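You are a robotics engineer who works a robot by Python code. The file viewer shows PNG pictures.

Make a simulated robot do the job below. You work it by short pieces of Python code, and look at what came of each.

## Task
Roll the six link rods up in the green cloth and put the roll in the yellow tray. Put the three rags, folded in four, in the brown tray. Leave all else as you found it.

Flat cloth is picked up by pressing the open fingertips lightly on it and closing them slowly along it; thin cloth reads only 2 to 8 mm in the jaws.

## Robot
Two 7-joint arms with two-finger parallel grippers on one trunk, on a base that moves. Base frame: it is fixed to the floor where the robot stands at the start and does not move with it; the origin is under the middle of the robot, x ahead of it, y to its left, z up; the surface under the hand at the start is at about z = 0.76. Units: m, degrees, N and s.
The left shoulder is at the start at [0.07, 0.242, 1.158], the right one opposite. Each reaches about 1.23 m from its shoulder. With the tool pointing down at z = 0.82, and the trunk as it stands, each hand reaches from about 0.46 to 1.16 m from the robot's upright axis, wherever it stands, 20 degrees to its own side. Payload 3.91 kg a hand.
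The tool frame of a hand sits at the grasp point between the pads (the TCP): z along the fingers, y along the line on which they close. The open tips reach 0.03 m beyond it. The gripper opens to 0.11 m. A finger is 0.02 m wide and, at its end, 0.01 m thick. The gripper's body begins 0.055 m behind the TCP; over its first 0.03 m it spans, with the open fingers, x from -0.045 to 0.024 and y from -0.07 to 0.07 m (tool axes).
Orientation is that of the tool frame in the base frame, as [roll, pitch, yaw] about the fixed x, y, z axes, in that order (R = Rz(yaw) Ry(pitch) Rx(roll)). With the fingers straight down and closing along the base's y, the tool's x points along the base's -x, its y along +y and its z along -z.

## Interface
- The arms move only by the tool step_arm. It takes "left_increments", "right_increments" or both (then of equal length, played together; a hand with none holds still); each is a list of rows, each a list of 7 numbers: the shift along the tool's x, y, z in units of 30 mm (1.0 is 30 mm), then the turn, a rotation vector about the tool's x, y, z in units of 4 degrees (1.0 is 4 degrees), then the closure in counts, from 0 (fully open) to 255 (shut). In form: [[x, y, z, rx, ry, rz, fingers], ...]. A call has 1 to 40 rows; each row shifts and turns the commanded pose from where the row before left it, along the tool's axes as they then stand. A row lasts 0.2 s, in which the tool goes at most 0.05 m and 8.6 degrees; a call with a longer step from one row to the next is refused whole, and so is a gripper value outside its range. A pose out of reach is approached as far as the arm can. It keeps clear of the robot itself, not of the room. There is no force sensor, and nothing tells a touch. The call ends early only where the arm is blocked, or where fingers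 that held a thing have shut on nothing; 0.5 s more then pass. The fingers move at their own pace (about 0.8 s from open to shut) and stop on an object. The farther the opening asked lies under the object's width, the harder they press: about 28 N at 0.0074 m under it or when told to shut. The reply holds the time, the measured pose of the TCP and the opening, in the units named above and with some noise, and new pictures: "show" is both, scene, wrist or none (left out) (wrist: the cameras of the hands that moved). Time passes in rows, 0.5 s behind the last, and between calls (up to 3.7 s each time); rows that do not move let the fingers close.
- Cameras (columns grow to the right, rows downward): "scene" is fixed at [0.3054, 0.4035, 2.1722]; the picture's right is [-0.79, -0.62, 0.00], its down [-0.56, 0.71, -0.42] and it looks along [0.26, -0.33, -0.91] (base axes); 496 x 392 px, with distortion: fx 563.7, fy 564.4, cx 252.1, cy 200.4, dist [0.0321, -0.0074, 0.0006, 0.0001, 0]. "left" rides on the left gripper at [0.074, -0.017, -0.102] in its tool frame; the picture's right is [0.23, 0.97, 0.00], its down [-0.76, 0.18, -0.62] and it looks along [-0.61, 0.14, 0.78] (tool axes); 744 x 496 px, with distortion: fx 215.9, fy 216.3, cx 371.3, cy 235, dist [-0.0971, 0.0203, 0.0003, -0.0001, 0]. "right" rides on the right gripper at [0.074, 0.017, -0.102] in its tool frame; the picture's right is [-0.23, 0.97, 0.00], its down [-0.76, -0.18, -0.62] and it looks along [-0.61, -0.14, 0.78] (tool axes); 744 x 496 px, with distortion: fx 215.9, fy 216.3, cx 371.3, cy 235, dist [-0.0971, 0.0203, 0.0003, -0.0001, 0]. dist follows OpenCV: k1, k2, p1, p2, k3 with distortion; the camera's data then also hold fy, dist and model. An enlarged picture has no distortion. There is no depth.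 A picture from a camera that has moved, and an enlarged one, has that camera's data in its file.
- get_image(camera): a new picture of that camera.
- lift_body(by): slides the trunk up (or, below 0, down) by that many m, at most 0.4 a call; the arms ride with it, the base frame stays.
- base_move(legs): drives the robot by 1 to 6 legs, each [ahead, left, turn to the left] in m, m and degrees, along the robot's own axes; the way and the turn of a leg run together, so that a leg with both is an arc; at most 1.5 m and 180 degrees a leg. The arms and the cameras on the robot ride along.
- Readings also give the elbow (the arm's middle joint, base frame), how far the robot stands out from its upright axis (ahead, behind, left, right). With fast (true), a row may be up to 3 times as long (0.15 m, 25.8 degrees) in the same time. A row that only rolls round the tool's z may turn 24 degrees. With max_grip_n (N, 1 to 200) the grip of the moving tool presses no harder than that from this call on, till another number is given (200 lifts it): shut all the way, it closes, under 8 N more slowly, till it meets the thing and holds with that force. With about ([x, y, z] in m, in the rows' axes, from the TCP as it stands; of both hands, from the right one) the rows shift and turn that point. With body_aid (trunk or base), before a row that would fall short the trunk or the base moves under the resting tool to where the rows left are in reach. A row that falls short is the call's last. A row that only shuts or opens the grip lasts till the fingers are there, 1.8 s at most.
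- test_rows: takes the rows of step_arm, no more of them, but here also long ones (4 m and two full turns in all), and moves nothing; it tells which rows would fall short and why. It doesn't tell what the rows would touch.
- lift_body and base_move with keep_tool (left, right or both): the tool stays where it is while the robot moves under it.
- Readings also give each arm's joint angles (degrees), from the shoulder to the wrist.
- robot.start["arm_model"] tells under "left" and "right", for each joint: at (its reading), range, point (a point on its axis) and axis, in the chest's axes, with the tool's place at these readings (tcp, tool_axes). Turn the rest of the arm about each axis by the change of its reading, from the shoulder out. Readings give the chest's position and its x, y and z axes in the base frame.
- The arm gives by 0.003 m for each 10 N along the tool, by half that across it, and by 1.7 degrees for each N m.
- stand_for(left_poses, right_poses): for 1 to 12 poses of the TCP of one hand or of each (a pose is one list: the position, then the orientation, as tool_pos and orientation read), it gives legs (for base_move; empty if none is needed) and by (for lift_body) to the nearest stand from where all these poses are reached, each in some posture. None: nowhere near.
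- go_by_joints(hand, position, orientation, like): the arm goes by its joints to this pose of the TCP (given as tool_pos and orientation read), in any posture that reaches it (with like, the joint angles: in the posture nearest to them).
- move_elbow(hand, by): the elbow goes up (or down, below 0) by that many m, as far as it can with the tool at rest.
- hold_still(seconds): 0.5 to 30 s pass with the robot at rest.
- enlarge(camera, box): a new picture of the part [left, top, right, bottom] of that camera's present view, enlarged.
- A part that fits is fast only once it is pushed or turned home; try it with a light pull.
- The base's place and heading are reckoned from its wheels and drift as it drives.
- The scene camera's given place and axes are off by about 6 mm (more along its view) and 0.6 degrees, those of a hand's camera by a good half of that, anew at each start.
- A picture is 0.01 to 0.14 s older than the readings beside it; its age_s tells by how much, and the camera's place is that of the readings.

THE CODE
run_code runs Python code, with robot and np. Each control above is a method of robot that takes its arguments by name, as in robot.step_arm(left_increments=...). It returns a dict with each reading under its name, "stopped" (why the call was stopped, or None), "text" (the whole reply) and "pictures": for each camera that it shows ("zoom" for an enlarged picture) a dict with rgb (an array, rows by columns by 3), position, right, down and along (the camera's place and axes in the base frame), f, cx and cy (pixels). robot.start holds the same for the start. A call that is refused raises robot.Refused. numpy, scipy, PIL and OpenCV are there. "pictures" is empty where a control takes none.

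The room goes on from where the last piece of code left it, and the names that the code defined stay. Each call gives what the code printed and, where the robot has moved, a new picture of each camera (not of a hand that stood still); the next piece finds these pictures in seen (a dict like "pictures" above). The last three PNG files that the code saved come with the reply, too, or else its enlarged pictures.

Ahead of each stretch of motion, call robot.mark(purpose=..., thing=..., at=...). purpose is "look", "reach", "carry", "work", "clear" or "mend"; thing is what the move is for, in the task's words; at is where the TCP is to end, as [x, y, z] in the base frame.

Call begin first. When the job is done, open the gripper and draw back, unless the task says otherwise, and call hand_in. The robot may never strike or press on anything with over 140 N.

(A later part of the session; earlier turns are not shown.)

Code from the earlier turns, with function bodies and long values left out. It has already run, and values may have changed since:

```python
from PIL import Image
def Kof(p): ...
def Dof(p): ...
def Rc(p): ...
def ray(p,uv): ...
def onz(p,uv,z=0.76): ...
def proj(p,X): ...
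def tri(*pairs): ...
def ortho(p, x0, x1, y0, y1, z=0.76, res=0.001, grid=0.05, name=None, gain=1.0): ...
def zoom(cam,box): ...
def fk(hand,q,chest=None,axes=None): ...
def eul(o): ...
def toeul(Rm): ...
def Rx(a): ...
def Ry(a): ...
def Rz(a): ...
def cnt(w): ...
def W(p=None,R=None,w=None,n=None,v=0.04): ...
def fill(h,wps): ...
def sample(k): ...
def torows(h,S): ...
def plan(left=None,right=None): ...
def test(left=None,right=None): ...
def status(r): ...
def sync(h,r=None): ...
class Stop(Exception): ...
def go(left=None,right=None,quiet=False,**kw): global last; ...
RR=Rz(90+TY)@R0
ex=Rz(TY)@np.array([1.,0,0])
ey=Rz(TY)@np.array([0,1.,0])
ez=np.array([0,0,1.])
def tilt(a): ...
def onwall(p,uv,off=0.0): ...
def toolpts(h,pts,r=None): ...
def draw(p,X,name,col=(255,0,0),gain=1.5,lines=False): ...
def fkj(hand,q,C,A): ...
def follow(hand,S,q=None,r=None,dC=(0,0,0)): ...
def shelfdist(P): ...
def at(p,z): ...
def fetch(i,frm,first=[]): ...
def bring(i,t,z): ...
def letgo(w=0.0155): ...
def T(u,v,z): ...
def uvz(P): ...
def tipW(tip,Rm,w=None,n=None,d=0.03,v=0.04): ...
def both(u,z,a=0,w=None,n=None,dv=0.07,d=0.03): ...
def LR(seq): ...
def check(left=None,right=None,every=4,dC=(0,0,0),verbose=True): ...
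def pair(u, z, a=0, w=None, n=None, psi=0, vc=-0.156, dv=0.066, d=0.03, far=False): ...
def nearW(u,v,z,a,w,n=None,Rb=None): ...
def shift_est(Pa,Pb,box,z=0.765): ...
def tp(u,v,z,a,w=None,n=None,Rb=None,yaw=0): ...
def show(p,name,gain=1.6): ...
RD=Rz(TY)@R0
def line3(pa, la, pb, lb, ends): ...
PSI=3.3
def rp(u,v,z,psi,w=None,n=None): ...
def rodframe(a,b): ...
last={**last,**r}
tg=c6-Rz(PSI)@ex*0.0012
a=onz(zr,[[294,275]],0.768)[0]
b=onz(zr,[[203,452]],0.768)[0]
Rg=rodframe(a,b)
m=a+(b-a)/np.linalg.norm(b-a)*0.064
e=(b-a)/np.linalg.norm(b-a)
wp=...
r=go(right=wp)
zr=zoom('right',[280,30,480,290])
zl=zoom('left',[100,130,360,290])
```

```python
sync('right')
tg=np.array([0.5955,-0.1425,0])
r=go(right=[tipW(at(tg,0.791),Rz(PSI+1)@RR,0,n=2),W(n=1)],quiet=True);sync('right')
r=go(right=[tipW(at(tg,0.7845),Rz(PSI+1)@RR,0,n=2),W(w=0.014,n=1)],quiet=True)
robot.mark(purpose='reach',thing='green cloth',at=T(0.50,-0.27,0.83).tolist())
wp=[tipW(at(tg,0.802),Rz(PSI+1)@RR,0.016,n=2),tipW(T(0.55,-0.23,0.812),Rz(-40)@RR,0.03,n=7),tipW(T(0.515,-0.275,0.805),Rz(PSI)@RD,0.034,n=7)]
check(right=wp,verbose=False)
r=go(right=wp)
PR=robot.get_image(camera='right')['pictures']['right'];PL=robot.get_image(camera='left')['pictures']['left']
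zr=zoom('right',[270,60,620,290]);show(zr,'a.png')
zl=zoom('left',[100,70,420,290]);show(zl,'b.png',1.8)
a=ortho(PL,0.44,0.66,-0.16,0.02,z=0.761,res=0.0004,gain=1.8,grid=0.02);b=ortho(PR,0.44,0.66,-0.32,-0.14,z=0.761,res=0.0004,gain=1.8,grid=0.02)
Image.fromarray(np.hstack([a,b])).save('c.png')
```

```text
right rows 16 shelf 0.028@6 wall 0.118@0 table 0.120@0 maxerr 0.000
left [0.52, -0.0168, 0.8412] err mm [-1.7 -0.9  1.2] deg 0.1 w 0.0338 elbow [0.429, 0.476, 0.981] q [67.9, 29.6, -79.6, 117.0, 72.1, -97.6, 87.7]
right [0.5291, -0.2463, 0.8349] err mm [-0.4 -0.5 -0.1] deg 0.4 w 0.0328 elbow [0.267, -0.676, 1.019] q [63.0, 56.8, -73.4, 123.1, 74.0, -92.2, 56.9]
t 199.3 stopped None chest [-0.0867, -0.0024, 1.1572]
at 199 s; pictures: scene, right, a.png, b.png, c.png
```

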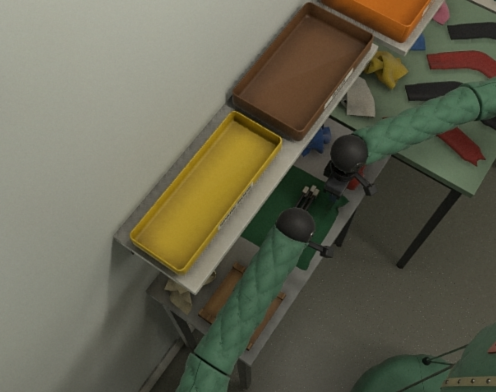

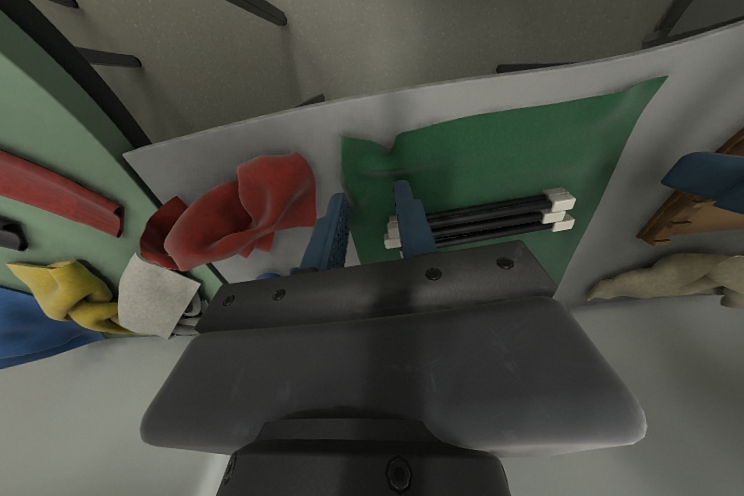

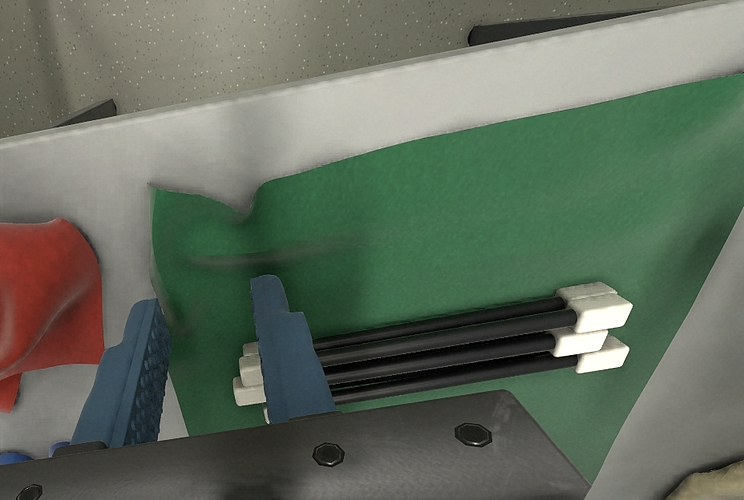

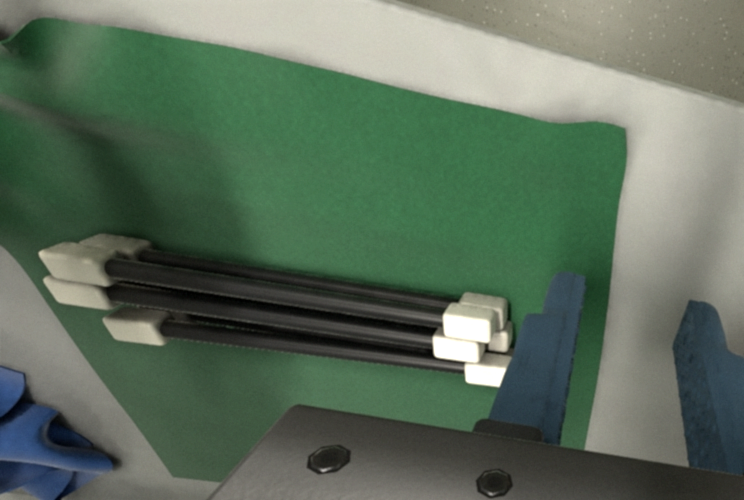

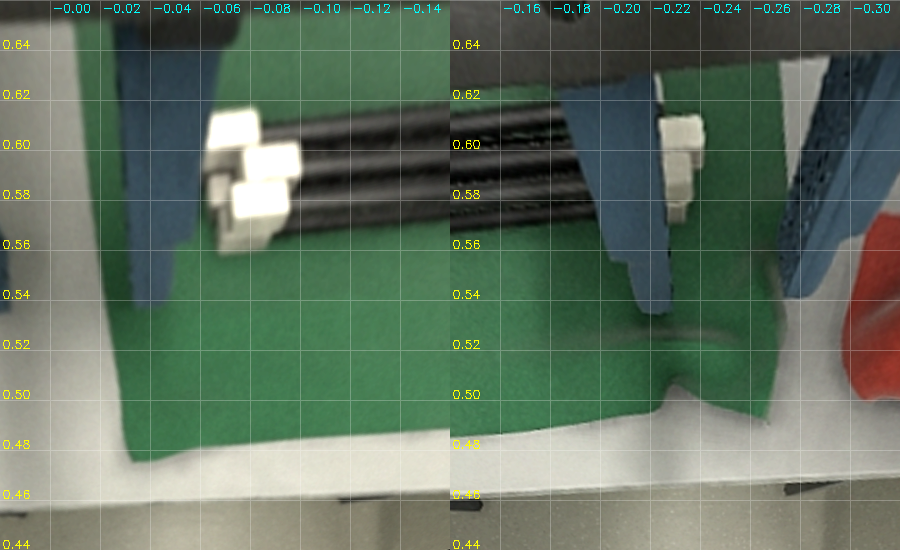

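```python
YS=Rz(PSI);SC=T(0.5745,-0.181,0);sx=YS@ex;sy=YS@ey
def SP(du,dv,z): return SC+sx*du+sy*dv+ez*z
def sfr(P): P=np.atleast_2d(P)-SC;return np.c_[P@sx,P@sy,P[:,2]]
print('L',sfr(onz(zl,[[626,128],[560,122],[490,110],[615,270]],0.761)))
print('R',sfr(onz(zr,[[150,184],[200,198],[247,217],[275,179],[370,150],[153,260]],0.763)))
print('stack',sfr(onz(zl,[[470,316],[487,371],[75,262]],0.785)),sfr(onz(zr,[[603,312],[602,357]],0.785)))
```

```text
L [[-0.0945  0.1284  0.761 ]
 [-0.0923  0.1042  0.761 ]
 [-0.0919  0.079   0.761 ]
 [-0.0382  0.1328  0.761 ]]
R [[-0.1055 -0.106   0.763 ]
 [-0.0961 -0.088   0.763 ]
 [-0.0845 -0.0707  0.763 ]
 [-0.0963 -0.0576  0.763 ]
 [-0.0984 -0.0213  0.763 ]
 [-0.0755 -0.1143  0.763 ]]
stack [[-0.0185  0.0746  0.785 ]
 [ 0.0102  0.0808  0.785 ]
 [-0.0175 -0.0743  0.785 ]] [[-0.0191  0.0693  0.785 ]
 [ 0.0067  0.0774  0.785 ]]
at 199 s; pictures: none, as the robot has not moved
```

```python
RS=YS@RD
def sp(du,dv,z,a=0,w=None,n=None): return tipW(SP(du,dv,z),YS@tilt(a)@RD,w,n)
sync('left');sync('right')
L1=[sp(-0.083,0.106,0.785,0,0.033,n=4),sp(-0.087,0.1035,0.765,0,0.033,n=2),sp(-0.087,0.1035,0.7592,0,0.033,n=2)]
R1=[sp(-0.087,-0.081,0.785,0,0.038,n=4),sp(-0.090,-0.079,0.765,0,0.038,n=2),sp(-0.090,-0.079,0.7597,0,0.038,n=2)]
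L2=[sp(-0.087,0.090,0.7592,0,0.0,n=8),W(n=1)];R2=[sp(-0.090,-0.063,0.7597,0,0.0,n=8),W(n=1)]
test(left=L1+L2,right=R1+R2)
robot.mark(purpose='work',thing='green cloth',at=SP(-0.09,-0.063,0.79).tolist())
r=go(left=L1,right=R1,max_grip_n=20)
zr=zoom('right',[290,120,450,260]);show(zr,'a.png')
try: r=go(left=L2,right=R2)
except Stop as s: print(s)
zr=zoom('right',[280,110,480,270]);show(zr,'b.png')
zl=zoom('left',[270,110,470,270]);show(zl,'c.png',1.8)
```

```text
17 rows: every row is in reach
left [0.4852, -0.0554, 0.7911] err mm [-0.4  0.3  1.9] deg 0.3 w 0.0309 elbow [0.429, 0.442, 0.942] q [64.1, 25.7, -82.3, 116.7, 67.1, -96.7, 94.6]
right [0.5038, -0.2373, 0.7917] err mm [0.6 0.  2. ] deg 0.2 w 0.0381 elbow [0.257, -0.676, 0.999] q [59.3, 56.6, -75.1, 124.6, 69.6, -90.0, 59.3]
t 201.4 stopped None chest [-0.088, -0.0023, 1.1574]
left [0.4872, -0.0686, 0.7911] err mm [0.1 0.5 1.9] deg 0.4 w 0.002 elbow [0.434, 0.431, 0.943] q [64.3, 24.4, -82.6, 115.7, 67.1, -96.3, 94.9]
right [0.5022, -0.2218, 0.7917] err mm [ 0.8 -0.4  2. ] deg 0.4 w 0.0022 elbow [0.267, -0.667, 0.994] q [59.2, 55.1, -75.2, 124.8, 69.0, -90.5, 60.8]
t 204.0 stopped None chest [-0.0875, -0.0023, 1.1587]
at 204 s; pictures: scene, right, left, a.png, b.png, c.png
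```

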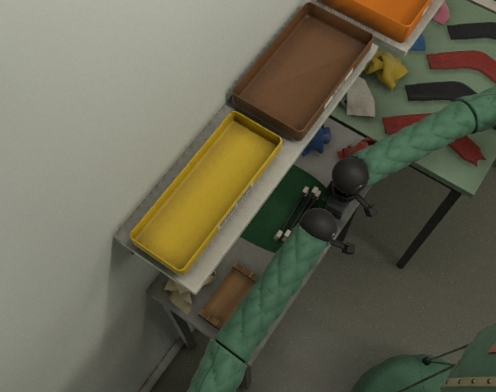

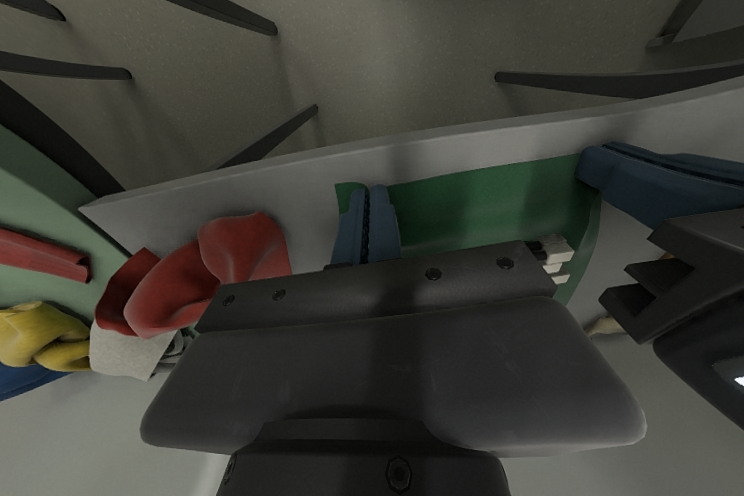

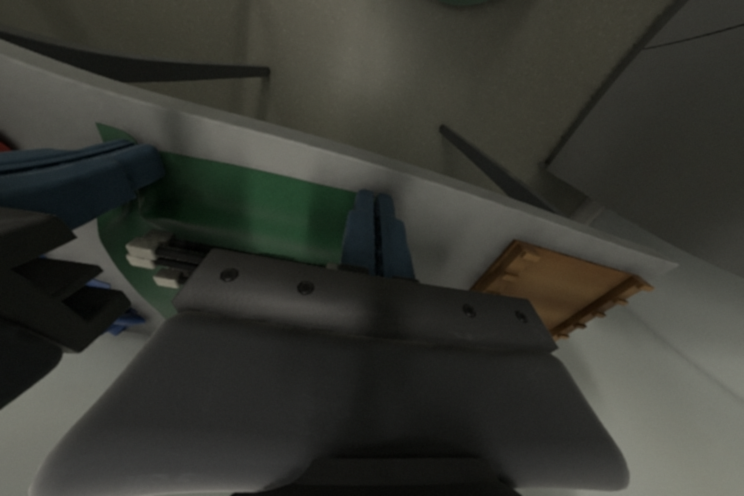

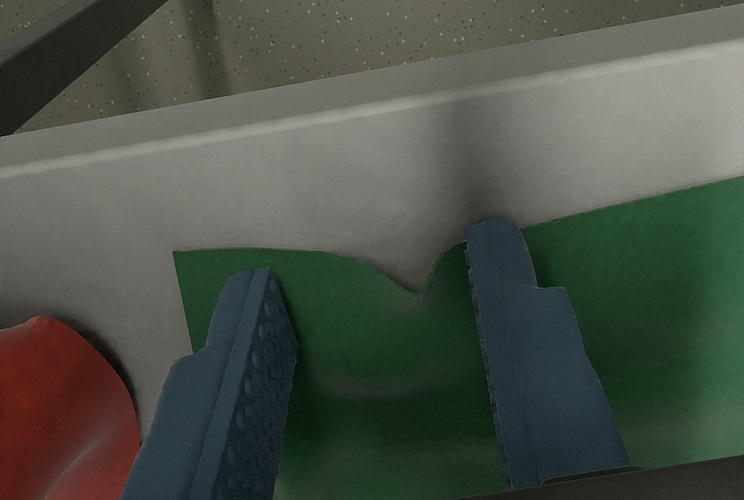

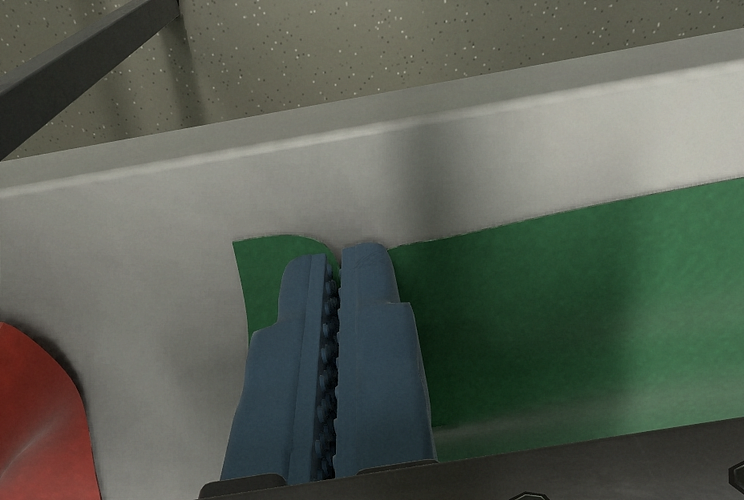

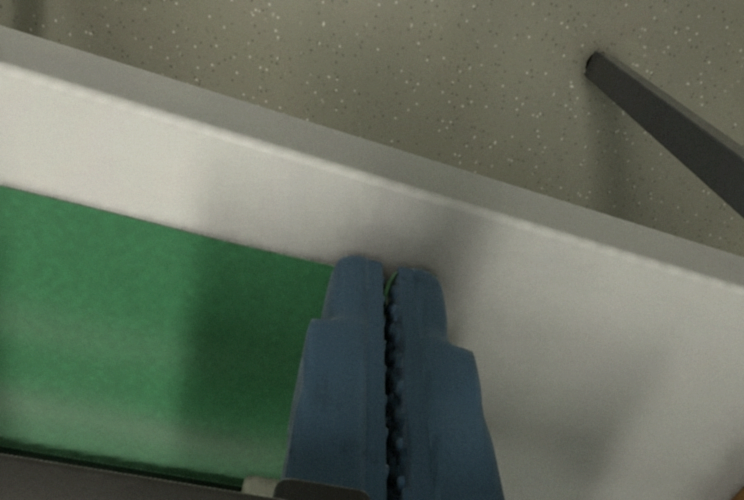

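```python
def bs(du,z,a,w=None,n=None,dl=0.090,dr=-0.063,off=0.0): return sp(du,dl,z,a,w,n),sp(du+off,dr,z,a,w,n)
seq=[bs(-0.083,0.775,0,0,3,off=-0.002),bs(-0.066,0.801,8,0,3),bs(-0.0365,0.817,18,0,3),bs(-0.009,0.813,28,0,3),bs(0.003,0.799,34,0,3)]
check(**LR(seq),verbose=False)
r=go(**LR(seq))
zr=zoom('right',[280,80,600,290]);show(zr,'a.png')
zs=zoom('scene',[255,165,345,265]);show(zs,'b.png',2.0)
zl=zoom('left',[140,80,460,290]);show(zl,'c.png',1.8)
```

```text
left rows 15 shelf 0.031@7 wall 0.034@14 table 0.084@14 maxerr 0.000
right rows 15 shelf 0.031@7 wall 0.025@14 table 0.084@14 maxerr 0.000
left [0.5936, -0.0568, 0.8236] err mm [ 0.4  0.2 -0.3] deg 0.3 w 0.002 elbow [0.462, 0.403, 0.986] q [69.9, 21.3, -80.5, 90.1, 103.9, -100.5, 76.8]
right [0.6113, -0.2095, 0.8233] err mm [ 0.8 -0.5 -0.6] deg 0.3 w 0.0022 elbow [0.386, -0.576, 1.053] q [75.5, 41.7, -87.7, 95.7, 103.4, -106.2, 50.2]
t 207.5 stopped None chest [-0.0841, -0.002, 1.1577]
at 208 s; pictures: scene, right, left, a.png, b.png, c.png
```

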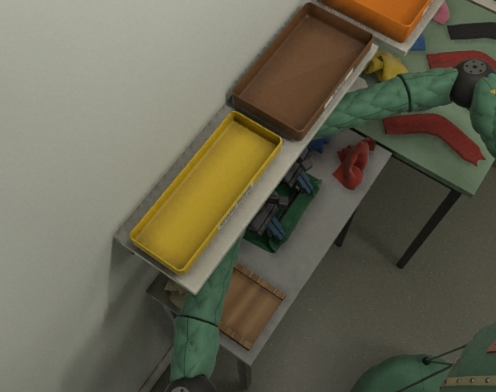

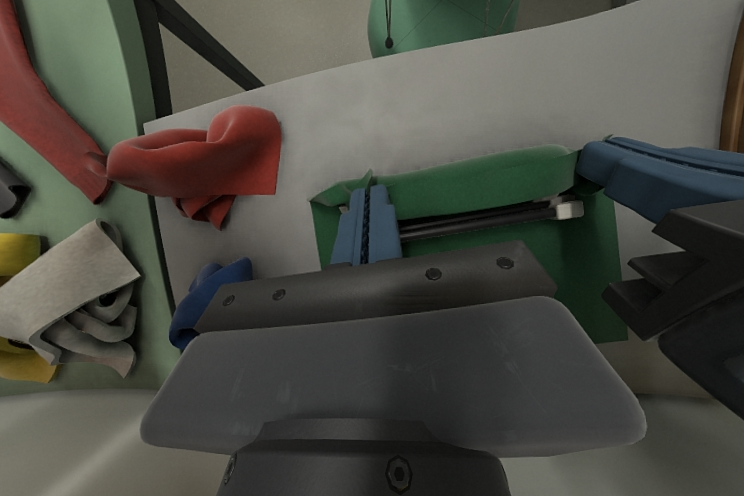

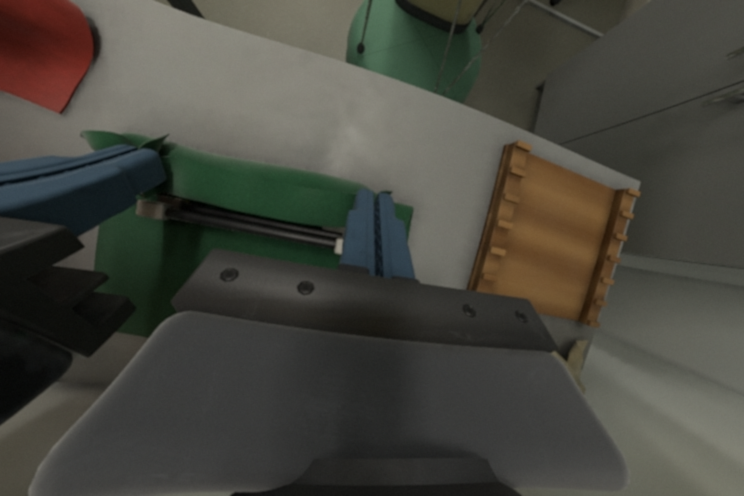

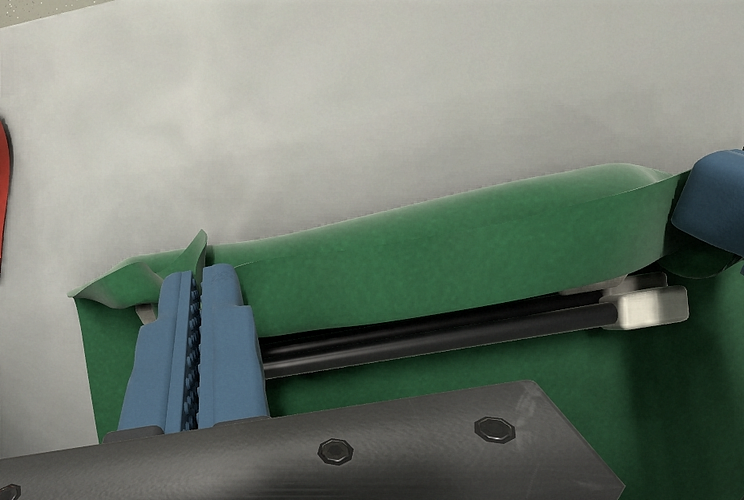

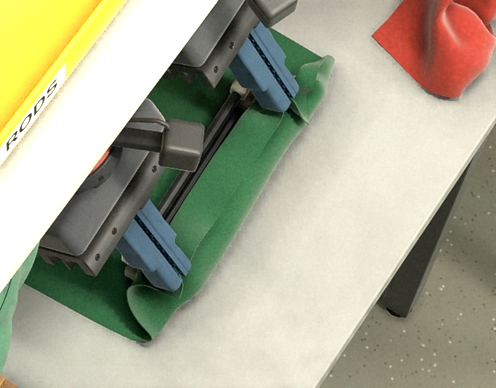

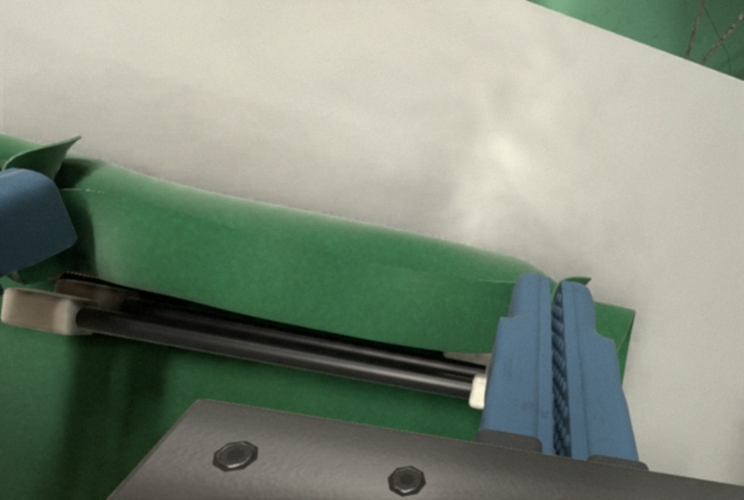

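```python
seq=[bs(0.009,0.799,36,0,2),bs(0.009,0.80,36,0.036,4,dl=0.104,dr=-0.079),bs(0.018,0.822,25,0.036,4,dl=0.11,dr=-0.09),bs(0.07,0.815,0,0.034,5,dl=0.11,dr=-0.10)]
check(**LR(seq),verbose=False)
r=go(**LR(seq))
PR=robot.get_image(camera='right')['pictures']['right'];PL=robot.get_image(camera='left')['pictures']['left']
zs=zoom('scene',[245,160,345,270]);show(zs,'a.png',2.0)
```

```text
left rows 15 shelf 0.016@14 wall 0.022@1 table 0.081@1 maxerr 0.000
right rows 15 shelf 0.010@12 wall 0.012@5 table 0.081@1 maxerr 0.000
left [0.6409, -0.0315, 0.8445] err mm [ 0.1 -0.1 -0.5] deg 0.5 w 0.0332 elbow [0.463, 0.442, 1.039] q [75.9, 25.7, -84.8, 100.8, 77.1, -91.3, 80.8]
right [0.6653, -0.2408, 0.8444] err mm [ 0.7 -0.7 -0.6] deg 0.3 w 0.0333 elbow [0.348, -0.629, 1.1] q [81.2, 49.3, -91.1, 105.0, 82.0, -84.0, 49.8]
t 212.9 stopped None chest [-0.0848, -0.0022, 1.1584]
at 213 s; pictures: scene, right, left, a.png
```

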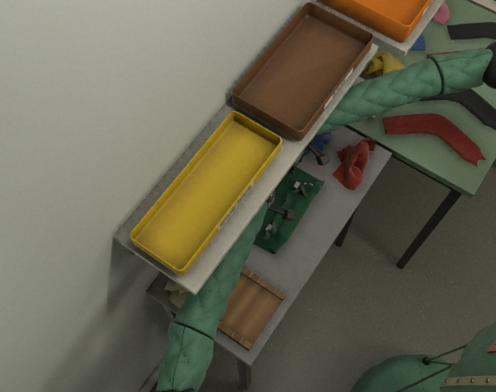

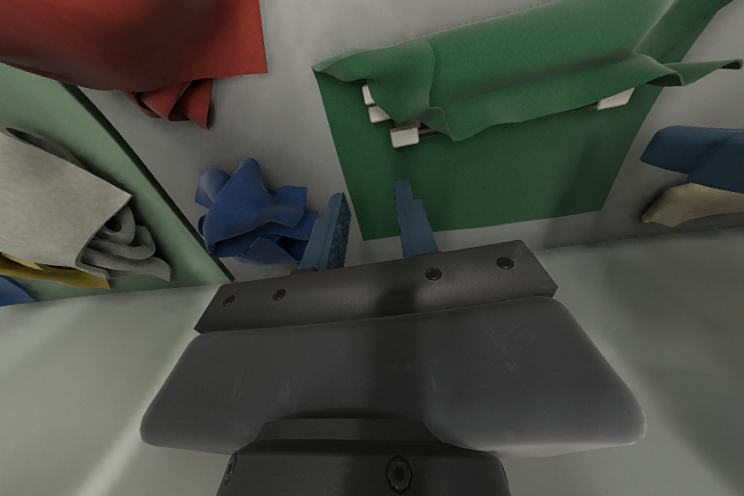

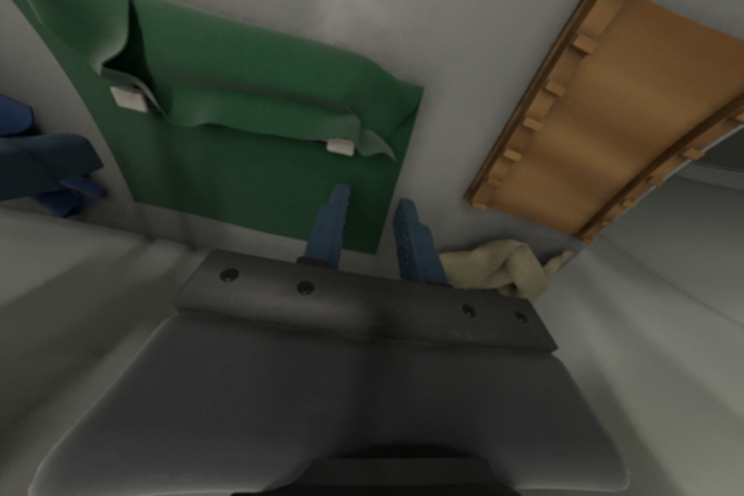

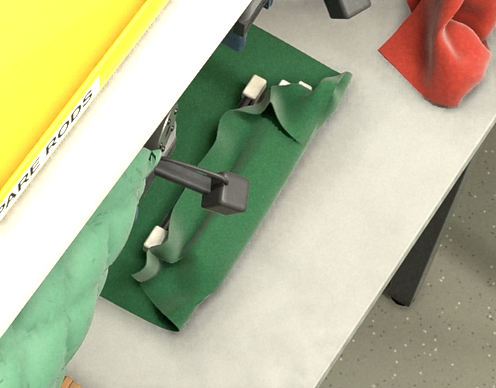

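```python
zr=zoom('right',[290,0,520,170]);show(zr,'a.png',1.8)
zl=zoom('left',[60,0,440,190]);show(zl,'b.png',2.0)
zs=zoom('scene',[280,168,335,215]);show(zs,'c.png',2.4)
print('front rod',sfr(onz(zr,[[0,0]],0.773)),sfr(onz(PR,[[404,138],[614,102]],0.773)),sfr(onz(PL,[[130,100],[340,148]],0.773)))
print('far corners',sfr(onz(PR,[[363,239],[601,210]],0.7605)),sfr(onz(PL,[[133,202],[376,254]],0.7605)))
print('folds',sfr(onz(PR,[[313,68]],0.763)),sfr(onz(PL,[[423,87]],0.763)))
```

```text
front rod [[-0.0546 -0.1312  0.773 ]] [[ 0.0439 -0.0693  0.773 ]
 [ 0.0491  0.091   0.773 ]] [[ 0.0456 -0.0803  0.773 ]
 [ 0.0508  0.0796  0.773 ]]
far corners [[ 0.1442 -0.1288  0.7605]
 [ 0.165   0.1381  0.7605]] [[ 0.1524 -0.1346  0.7605]
 [ 0.1672  0.1374  0.7605]]
folds [[-0.0166 -0.1233  0.763 ]] [[-0.0041  0.1314  0.763 ]]
at 213 s; pictures: a.png, b.png, c.png
```

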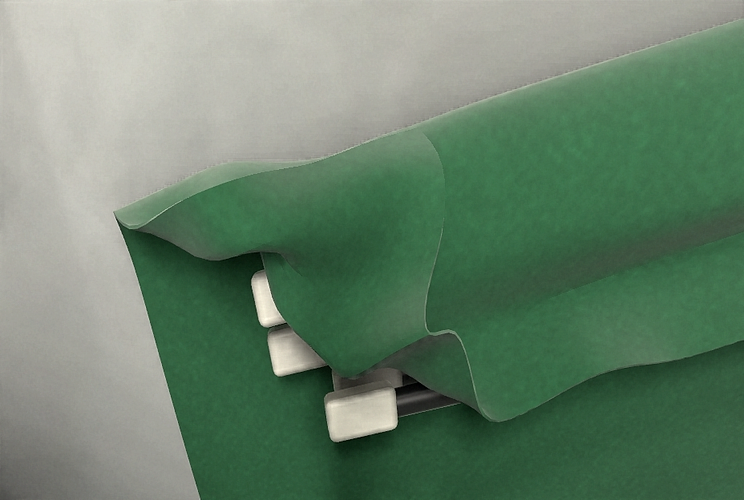

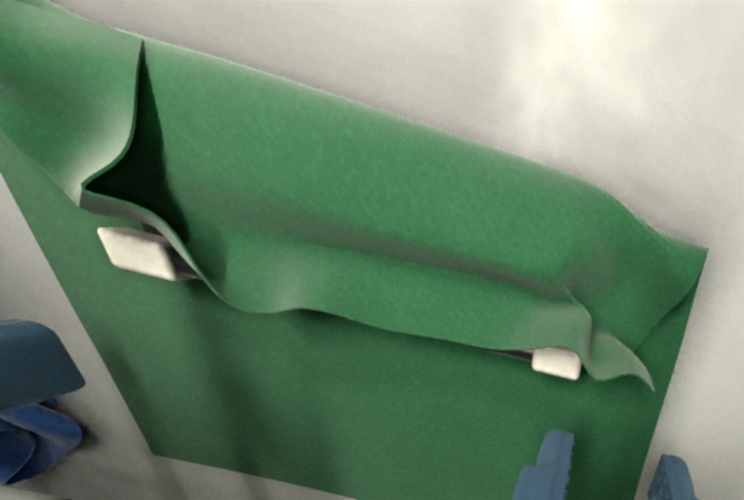

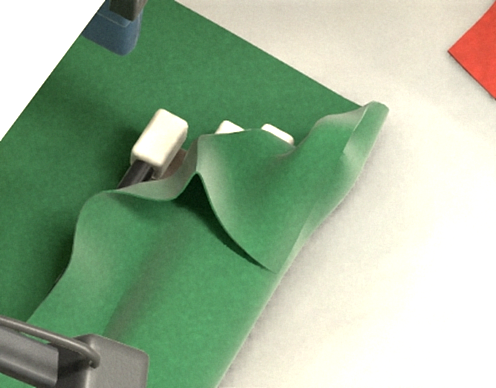

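```python
X,e=tri((zr,[360,414]),(zl,[135,254]));print('rod2 right',sfr(X),e)
X,e=tri((zr,[360,414]),(zs,[160,137]));print('rod2 right',sfr(X),e)
X,e=tri((PR,[614,102]),(zl,[556,364]));print('rod2 left',sfr(X),e)
print('rod1,4',sfr(onz(zr,[[268,297],[293,354]],0.785)),'rod3',sfr(onz(zr,[[365,376]],0.773)))
X,e=tri((zr,[425,133]),(zl,[142,41]));print('corner',sfr(X),e)
X,e=tri((zr,[428,331]),(zl,[82,186]));print('peak',sfr(X),e)
X,e=tri((zr,[495,420]),(zl,[250,312]));print('edge',sfr(X),e)
X,e=tri((PR,[743,63]),(zl,[654,391]));print('left corner',sfr(X),e)
```

```text
rod2 right [[ 0.0414 -0.0698  0.784 ]] [0.001, 0.001]
rod2 right [[ 0.0418 -0.0693  0.7776]] [0.0002, 0.0002]
rod2 left [[0.0464 0.0806 0.7835]] [0.0004, 0.0004]
rod1,4 [[ 0.0076 -0.0886  0.785 ]
 [ 0.0212 -0.0852  0.785 ]] rod3 [[ 0.0333 -0.0661  0.773 ]]
corner [[-0.0135 -0.0471  0.7782]] [0.0, 0.0]
peak [[ 0.0212 -0.0545  0.8059]] [0.0005, 0.0005]
edge [[ 0.0509 -0.0337  0.7877]] [0.0013, 0.0013]
left corner [[0.0419 0.121  0.7984]] [0.002, 0.002]
at 213 s; pictures: none, as the robot has not moved
```

```python
def sp2(du,dv,z,a=0,w=None,n=None,yaw=-3.6): return tipW(SP(du,dv,z),YS@Rz(yaw)@tilt(a)@RD,w,n)
robot.mark(purpose='reach',thing='green cloth',at=SP(0.145,-0.108,0.79).tolist())
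sync('left');sync('right')
L1=[sp2(0.135,0.113,0.79,-8,0.032,n=4),sp2(0.158,0.1135,0.772,-10,0.032,n=3)]
R1=[sp2(0.12,-0.105,0.79,-8,0.032,n=4),sp2(0.143,-0.108,0.772,-10,0.032,n=3)]
check(left=L1,right=R1,verbose=False)
r=go(left=L1,right=R1)
zr=zoom('right',[290,130,450,260]);show(zr,'a.png',2.2)
zl=zoom('left',[290,130,450,260]);show(zl,'b.png',2.4)
```

```text
left rows 7 shelf 0.019@0 wall 0.020@6 table 0.092@6 maxerr 0.000
right rows 7 shelf 0.010@0 wall 0.023@6 table 0.092@6 maxerr 0.000
left [0.7222, -0.0177, 0.8017] err mm [-0.4  0.6  0.2] deg 0.3 w 0.0332 elbow [0.465, 0.434, 1.033] q [75.5, 24.8, -87.7, 93.5, 66.5, -83.5, 72.9]
right [0.7328, -0.2397, 0.8012] err mm [-0.   0.3 -0.3] deg 0.1 w 0.0333 elbow [0.363, -0.611, 1.08] q [78.8, 46.5, -92.0, 98.7, 72.4, -74.5, 51.7]
t 214.8 stopped None chest [-0.0842, -0.0021, 1.1578]
at 215 s; pictures: scene, right, left, a.png, b.png
```

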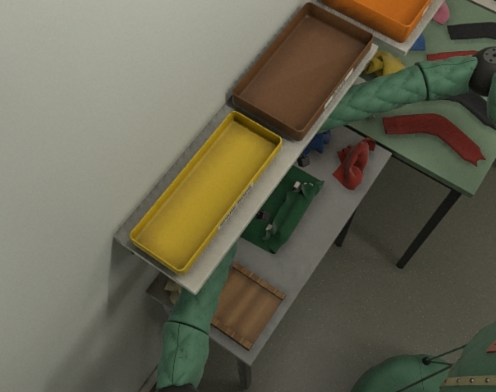

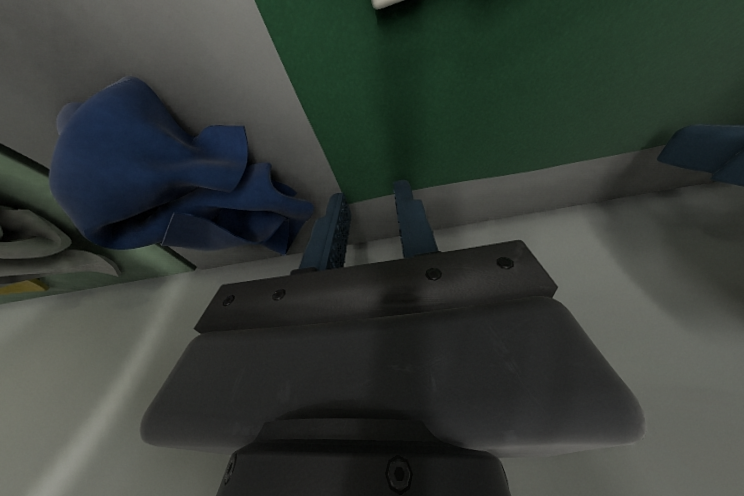

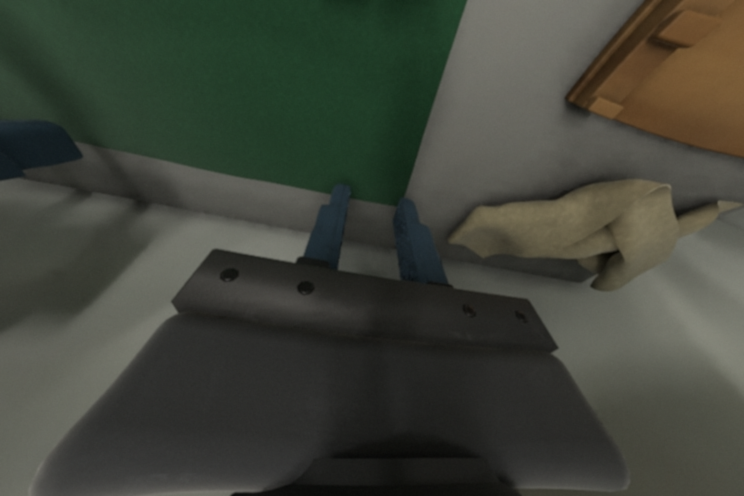

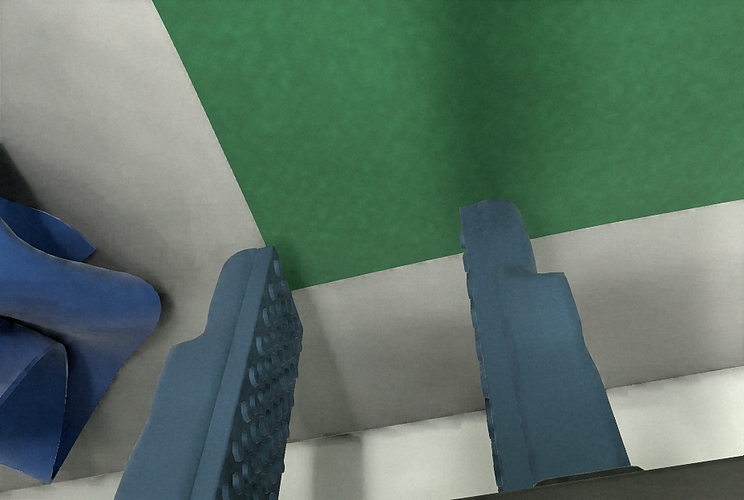

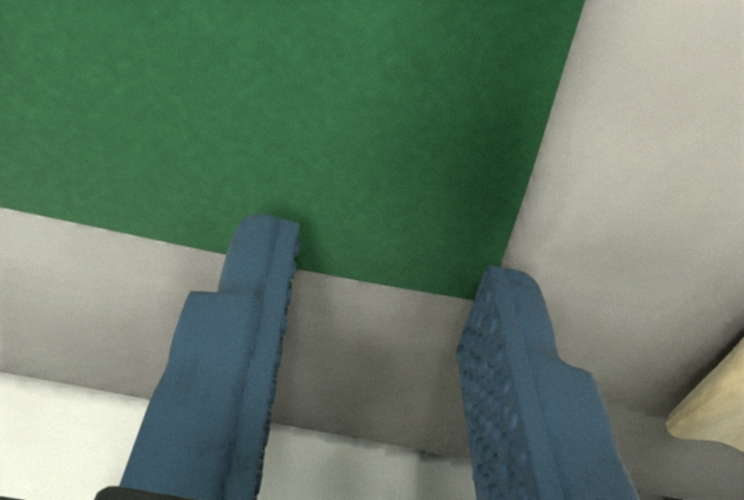

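```python
def tipres(h,p,obs,w):
    # obs: pixel of the camera-side inner tip corner of the -y finger and the +y finger
    X=toolpts(h,[[0.01,-w/2,0.03],[0.01,w/2,0.03]]);o=np.array(p['position']);d=ray(p,obs);Rm=eul(last[h+'_orientation'])
    res=[(x-o)-((x-o)@k)*k for x,k in zip(X,d)]
    return np.mean(res,0)@Rm,np.array(res)@Rm
cR,allR=tipres('right',zr,[[272,247],[461,208]],0.0333);cL,allL=tipres('left',zl,[[299,223],[489,266]],0.0332)
print(allR*1000,allL*1000)
CAM={'left':cL,'right':cR}
def fix(h,p,r=None):
    r=r or last;q=dict(p);q['position']=np.array(p['position'])+eul(r[h+'_orientation'])@CAM[h];return q
zr_,zl_=fix('right',zr),fix('left',zl)
print('R far edge',sfr(onz(zr_,[[293,290],[460,253],[740,201]],0.761)),'side',sfr(onz(zr_,[[264,246],[160,15]],0.761)))
print('L far edge',sfr(onz(zl_,[[473,300],[299,269],[5,208]],0.761)),'side',sfr(onz(zl_,[[502,265],[582,5]],0.761)))
```

```text
[[-1.1691  1.3864 -0.1962]
 [-0.7341 -0.2766 -0.3459]] [[ 1.5564  0.5964  0.7644]
 [ 1.8225 -1.5981  1.3512]]
R far edge [[ 0.1495 -0.1273  0.761 ]
 [ 0.1512 -0.0923  0.761 ]
 [ 0.1562 -0.0382  0.761 ]] side [[ 0.1373 -0.1287  0.761 ]
 [ 0.0915 -0.1271  0.761 ]]
L far edge [[0.1655 0.134  0.761 ]
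 [0.1646 0.0977 0.761 ]
 [0.1611 0.0408 0.761 ]] side [[0.1556 0.1373 0.761 ]
 [0.1053 0.1352 0.761 ]]
at 215 s; pictures: none, as the robot has not moved
```

```python
sync('left');sync('right')
robot.mark(purpose='work',thing='green cloth',at=SP(0.144,-0.09,0.79).tolist())
r=go(left=[sp2(0.159,0.1135,0.765,-10,0.033,n=1),sp2(0.159,0.1135,0.7605,-10,0.033,n=2)],right=[sp2(0.144,-0.1045,0.765,-10,0.033,n=1),sp2(0.144,-0.1045,0.761,-10,0.033,n=2)])
try: r=go(left=[sp2(0.1582,0.100,0.7605,-10,0.0,n=8),W(n=1)],right=[sp2(0.1448,-0.091,0.761,-10,0.0,n=8),W(n=1)])
except Stop as s: print(s)
zr=zoom('right',[270,90,470,260]);show(zr,'a.png',2.2)
zl=zoom('left',[270,90,470,260]);show(zl,'b.png',2.4)
```

```text
left [0.7241, -0.0184, 0.7924] err mm [ 0.5 -0.3  2.4] deg 0.2 w 0.0333 elbow [0.465, 0.431, 1.028] q [74.9, 24.5, -87.9, 92.6, 66.0, -82.9, 72.1]
right [0.7333, -0.2365, 0.7928] err mm [-0.1 -0.1  2.3] deg 0.1 w 0.0333 elbow [0.365, -0.607, 1.075] q [78.2, 46.0, -92.1, 98.2, 71.8, -74.1, 51.9]
t 215.7 stopped None chest [-0.0855, -0.002, 1.158]
left [0.7248, -0.0321, 0.7924] err mm [ 0.4 -0.5  2.4] deg 0.4 w 0.002 elbow [0.468, 0.42, 1.026] q [74.8, 23.2, -87.8, 91.8, 65.6, -83.1, 72.5]
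right [0.7323, -0.2226, 0.7928] err mm [-0.4  0.3  2.3] deg 0.5 w 0.002 elbow [0.37, -0.601, 1.072] q [78.0, 45.1, -91.8, 98.4, 71.4, -74.2, 53.1]
t 218.3 stopped None chest [-0.0853, -0.002, 1.1578]
at 218 s; pictures: scene, right, left, a.png, b.png
```

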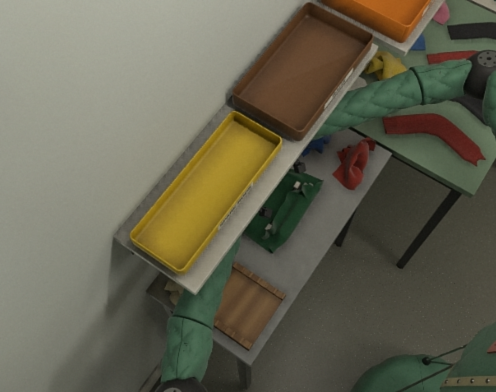

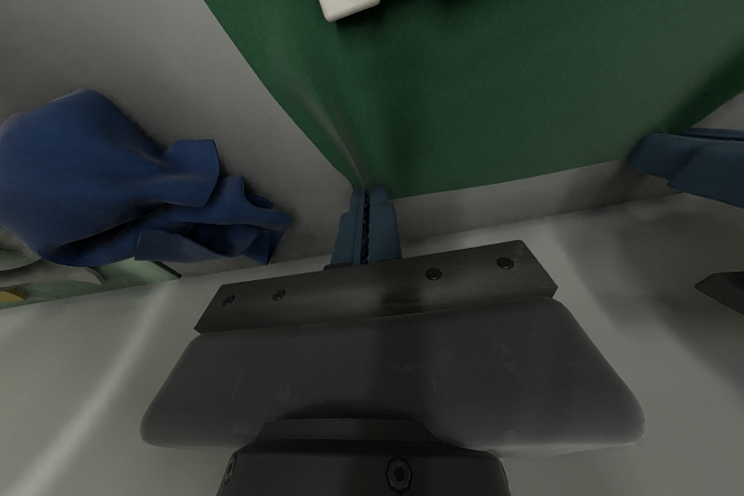

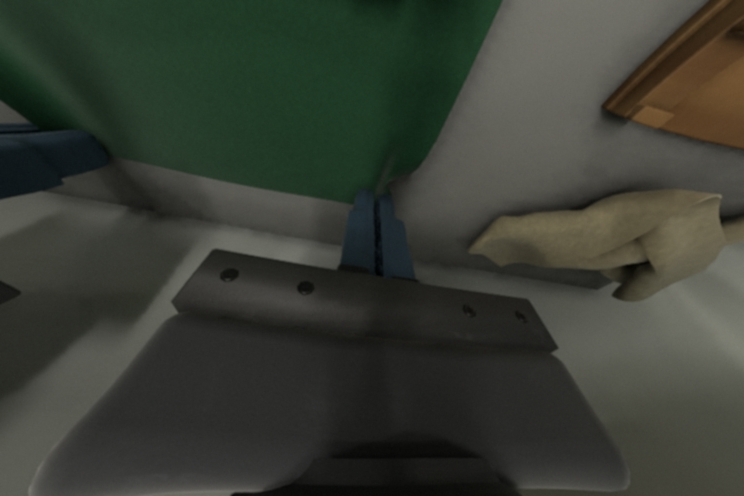

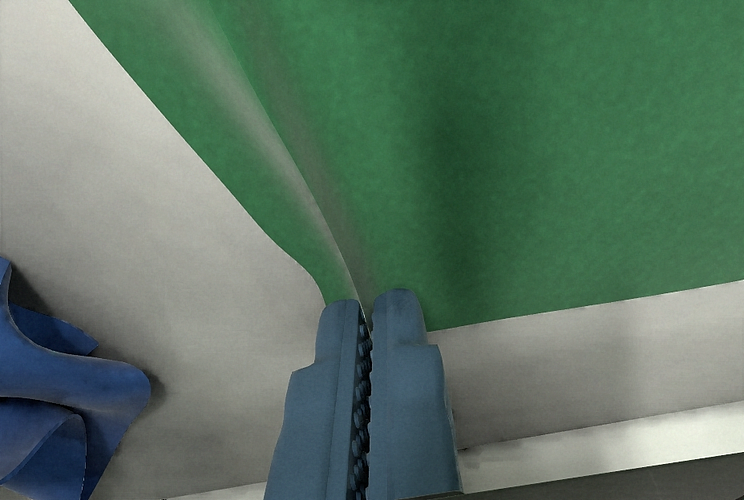

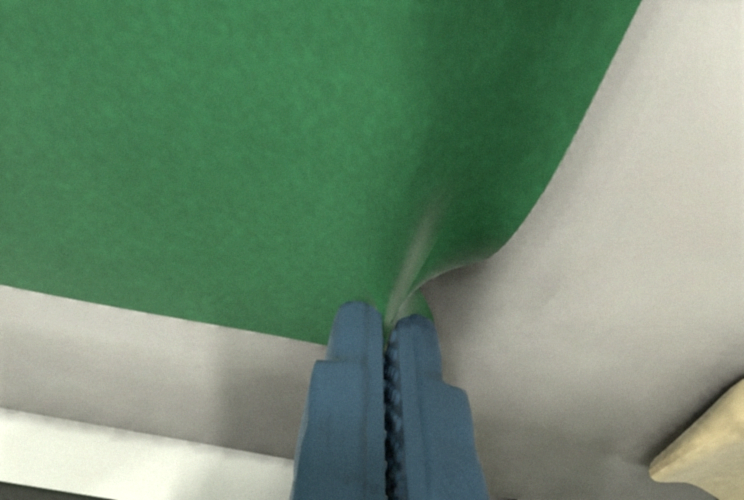

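```python
def wrap(Lf,f0,dv):
    out=[]
    for th,a,n in ((14,-16,3),(38,-26,4),(66,-34,4)):
        out.append((f0+(Lf-0.003)*np.cos(np.radians(th)),0.761+(Lf-0.003)*np.sin(np.radians(th)),a,n))
    l=Lf-0.029
    for ph,a,n in ((100,-36,4),(135,-36,4),(168,-36,4)):
        out.append((f0+0.004+l*np.cos(np.radians(ph)),0.788+l*np.sin(np.radians(ph)),a,n))
    out.append((f0+0.004-l+0.001,0.778,-36,3))
    return [sp2(e+0.01*np.cos(np.radians(a)),dv,z+0.01*np.sin(np.radians(-a)),a,0,n,yaw=-2) for e,z,a,n in out]
L1=wrap(0.104,0.044,0.099);R1=wrap(0.096,0.040,-0.091)
print([sfr(w['p']+0.03*w['R'][:,2])[0].round(3).tolist() for w in L1])
check(left=L1,right=R1,every=6);test(left=L1,right=R1)
```

```text
[[0.152, 0.099, 0.788], [0.133, 0.099, 0.828], [0.093, 0.099, 0.859], [0.043, 0.099, 0.868], [0.003, 0.099, 0.847], [-0.017, 0.099, 0.809], [-0.018, 0.099, 0.784]]
left rows 26 shelf 0.016@8 wall 0.024@0 table 0.079@25 maxerr 0.000
   0 [ 0.722 -0.032  0.799] el [0.471 0.417 1.026] wr [ 0.683 -0.035  0.985] q [ 75.  23. -88.  92.  64. -83.  74.] e 0.000 sh 0.040 wall 0.024
   6 [ 0.691 -0.036  0.855] el [0.469 0.437 1.054] wr [ 0.608 -0.043  1.025] q [ 78.  26. -90. 103.  52. -85.  84.] e 0.000 sh 0.017 wall 0.070
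   12 [ 0.623 -0.044  0.889] el [0.468 0.445 1.066] wr [ 0.514 -0.052  1.045] q [ 79.  27. -91. 115.  44. -91.  94.] e 0.000 sh 0.035 wall 0.150
   18 [ 0.558 -0.051  0.871] el [0.467 0.439 1.049] wr [ 0.447 -0.06   1.025] q [ 78.  26. -93. 122.  40. -95. 100.] e 0.000 sh 0.067 wall 0.216
   24 [ 0.537 -0.054  0.816] el [0.461 0.435 1.017] wr [ 0.426 -0.062  0.97 ] q [ 74.  25. -97. 122.  35. -94. 102.] e 0.000 sh 0.100 wall 0.231
   25 [ 0.537 -0.054  0.808] el [0.46  0.434 1.012] wr [ 0.426 -0.062  0.962] q [ 74.  25. -97. 121.  35. -94. 103.] e 0.000 sh 0.105 wall 0.233
right rows 26 shelf 0.027@8 wall 0.026@0 table 0.079@25 maxerr 0.000
   0 [ 0.731 -0.223  0.799] el [ 0.374 -0.603  1.069] wr [ 0.691 -0.226  0.985] q [ 78.  45. -92.  98.  70. -74.  53.] e 0.000 sh 0.040 wall 0.026
   6 [ 0.702 -0.226  0.85 ] el [ 0.339 -0.642  1.084] wr [ 0.619 -0.233  1.02 ] q [ 79.  51. -91. 110.  57. -69.  61.] e 0.000 sh 0.028 wall 0.069
   12 [ 0.639 -0.233  0.882] el [ 0.294 -0.68   1.09 ] wr [ 0.531 -0.242  1.037] q [ 79.  57. -91. 122.  47. -70.  69.] e 0.000 sh 0.043 wall 0.144
   18 [ 0.581 -0.24   0.866] el [ 0.263 -0.7    1.084] wr [ 0.47  -0.249  1.019] q [ 76.  61. -92. 129.  41. -70.  73.] e 0.000 sh 0.101 wall 0.204
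   24 [ 0.563 -0.242  0.816] el [ 0.255 -0.702  1.063] wr [ 0.451 -0.251  0.97 ] q [ 72.  61. -94. 130.  35. -68.  76.] e 0.000 sh 0.147 wall 0.222
   25 [ 0.563 -0.242  0.808] el [ 0.255 -0.701  1.06 ] wr [ 0.451 -0.251  0.962] q [ 72.  61. -95. 129.  34. -68.  76.] e 0.000 sh 0.153 wall 0.222
26 rows: every row is in reach
at 218 s; pictures: scene
```

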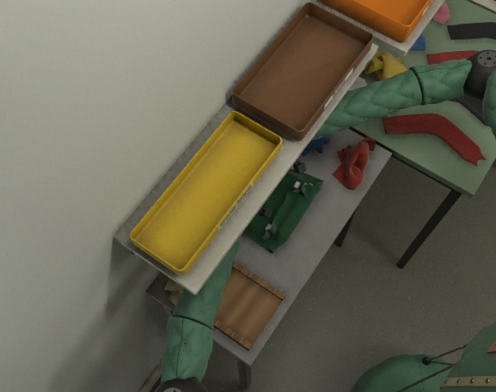

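```python
def wrap(Lf,f0,dv):
    out=[]
    for th,a,n in ((14,-20,3),(38,-32,4),(66,-38,4)):
        out.append((f0+(Lf-0.003)*np.cos(np.radians(th)),0.761+(Lf-0.003)*np.sin(np.radians(th)),a,n))
    l=Lf-0.029
    for ph,a,n in ((100,-38,4),(135,-38,4),(168,-38,4)):
        out.append((f0+0.004+l*np.cos(np.radians(ph)),0.788+l*np.sin(np.radians(ph)),a,n))
    return [sp2(e+0.01*np.cos(np.radians(a)),dv,z+0.01*np.sin(np.radians(-a)),a,0,n,yaw=-2) for e,z,a,n in out]
L1=wrap(0.104,0.044,0.099);R1=wrap(0.096,0.040,-0.091)
check(left=L1,right=R1,verbose=False)
robot.mark(purpose='work',thing='green cloth',at=R1[-1]['p'].tolist())
r=go(left=L1,right=R1)
zs=zoom('scene',[245,160,345,270]);show(zs,'a.png',2.0)
zr=zoom('right',[280,100,600,290]);show(zr,'b.png',1.6)
zl=zoom('left',[140,100,460,290]);show(zl,'c.png',1.8)
```

```text
left rows 23 shelf 0.026@7 wall 0.026@0 table 0.087@0 maxerr 0.000
right rows 23 shelf 0.039@8 wall 0.028@0 table 0.087@0 maxerr 0.000
left [0.5373, -0.0535, 0.8329] err mm [ 0.6  0.2 -0.5] deg 0.4 w 0.002 elbow [0.462, 0.437, 1.027] q [75.4, 25.2, -96.5, 123.5, 34.4, -95.9, 103.2]
right [0.5617, -0.2421, 0.8316] err mm [-0.3 -0.  -0.1] deg 0.3 w 0.002 elbow [0.243, -0.704, 1.07] q [72.5, 62.0, -93.0, 131.7, 33.8, -69.1, 76.2]
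t 223.3 stopped None chest [-0.0869, -0.0029, 1.1577]
at 223 s; pictures: scene, right, left, a.png, b.png, c.png
```

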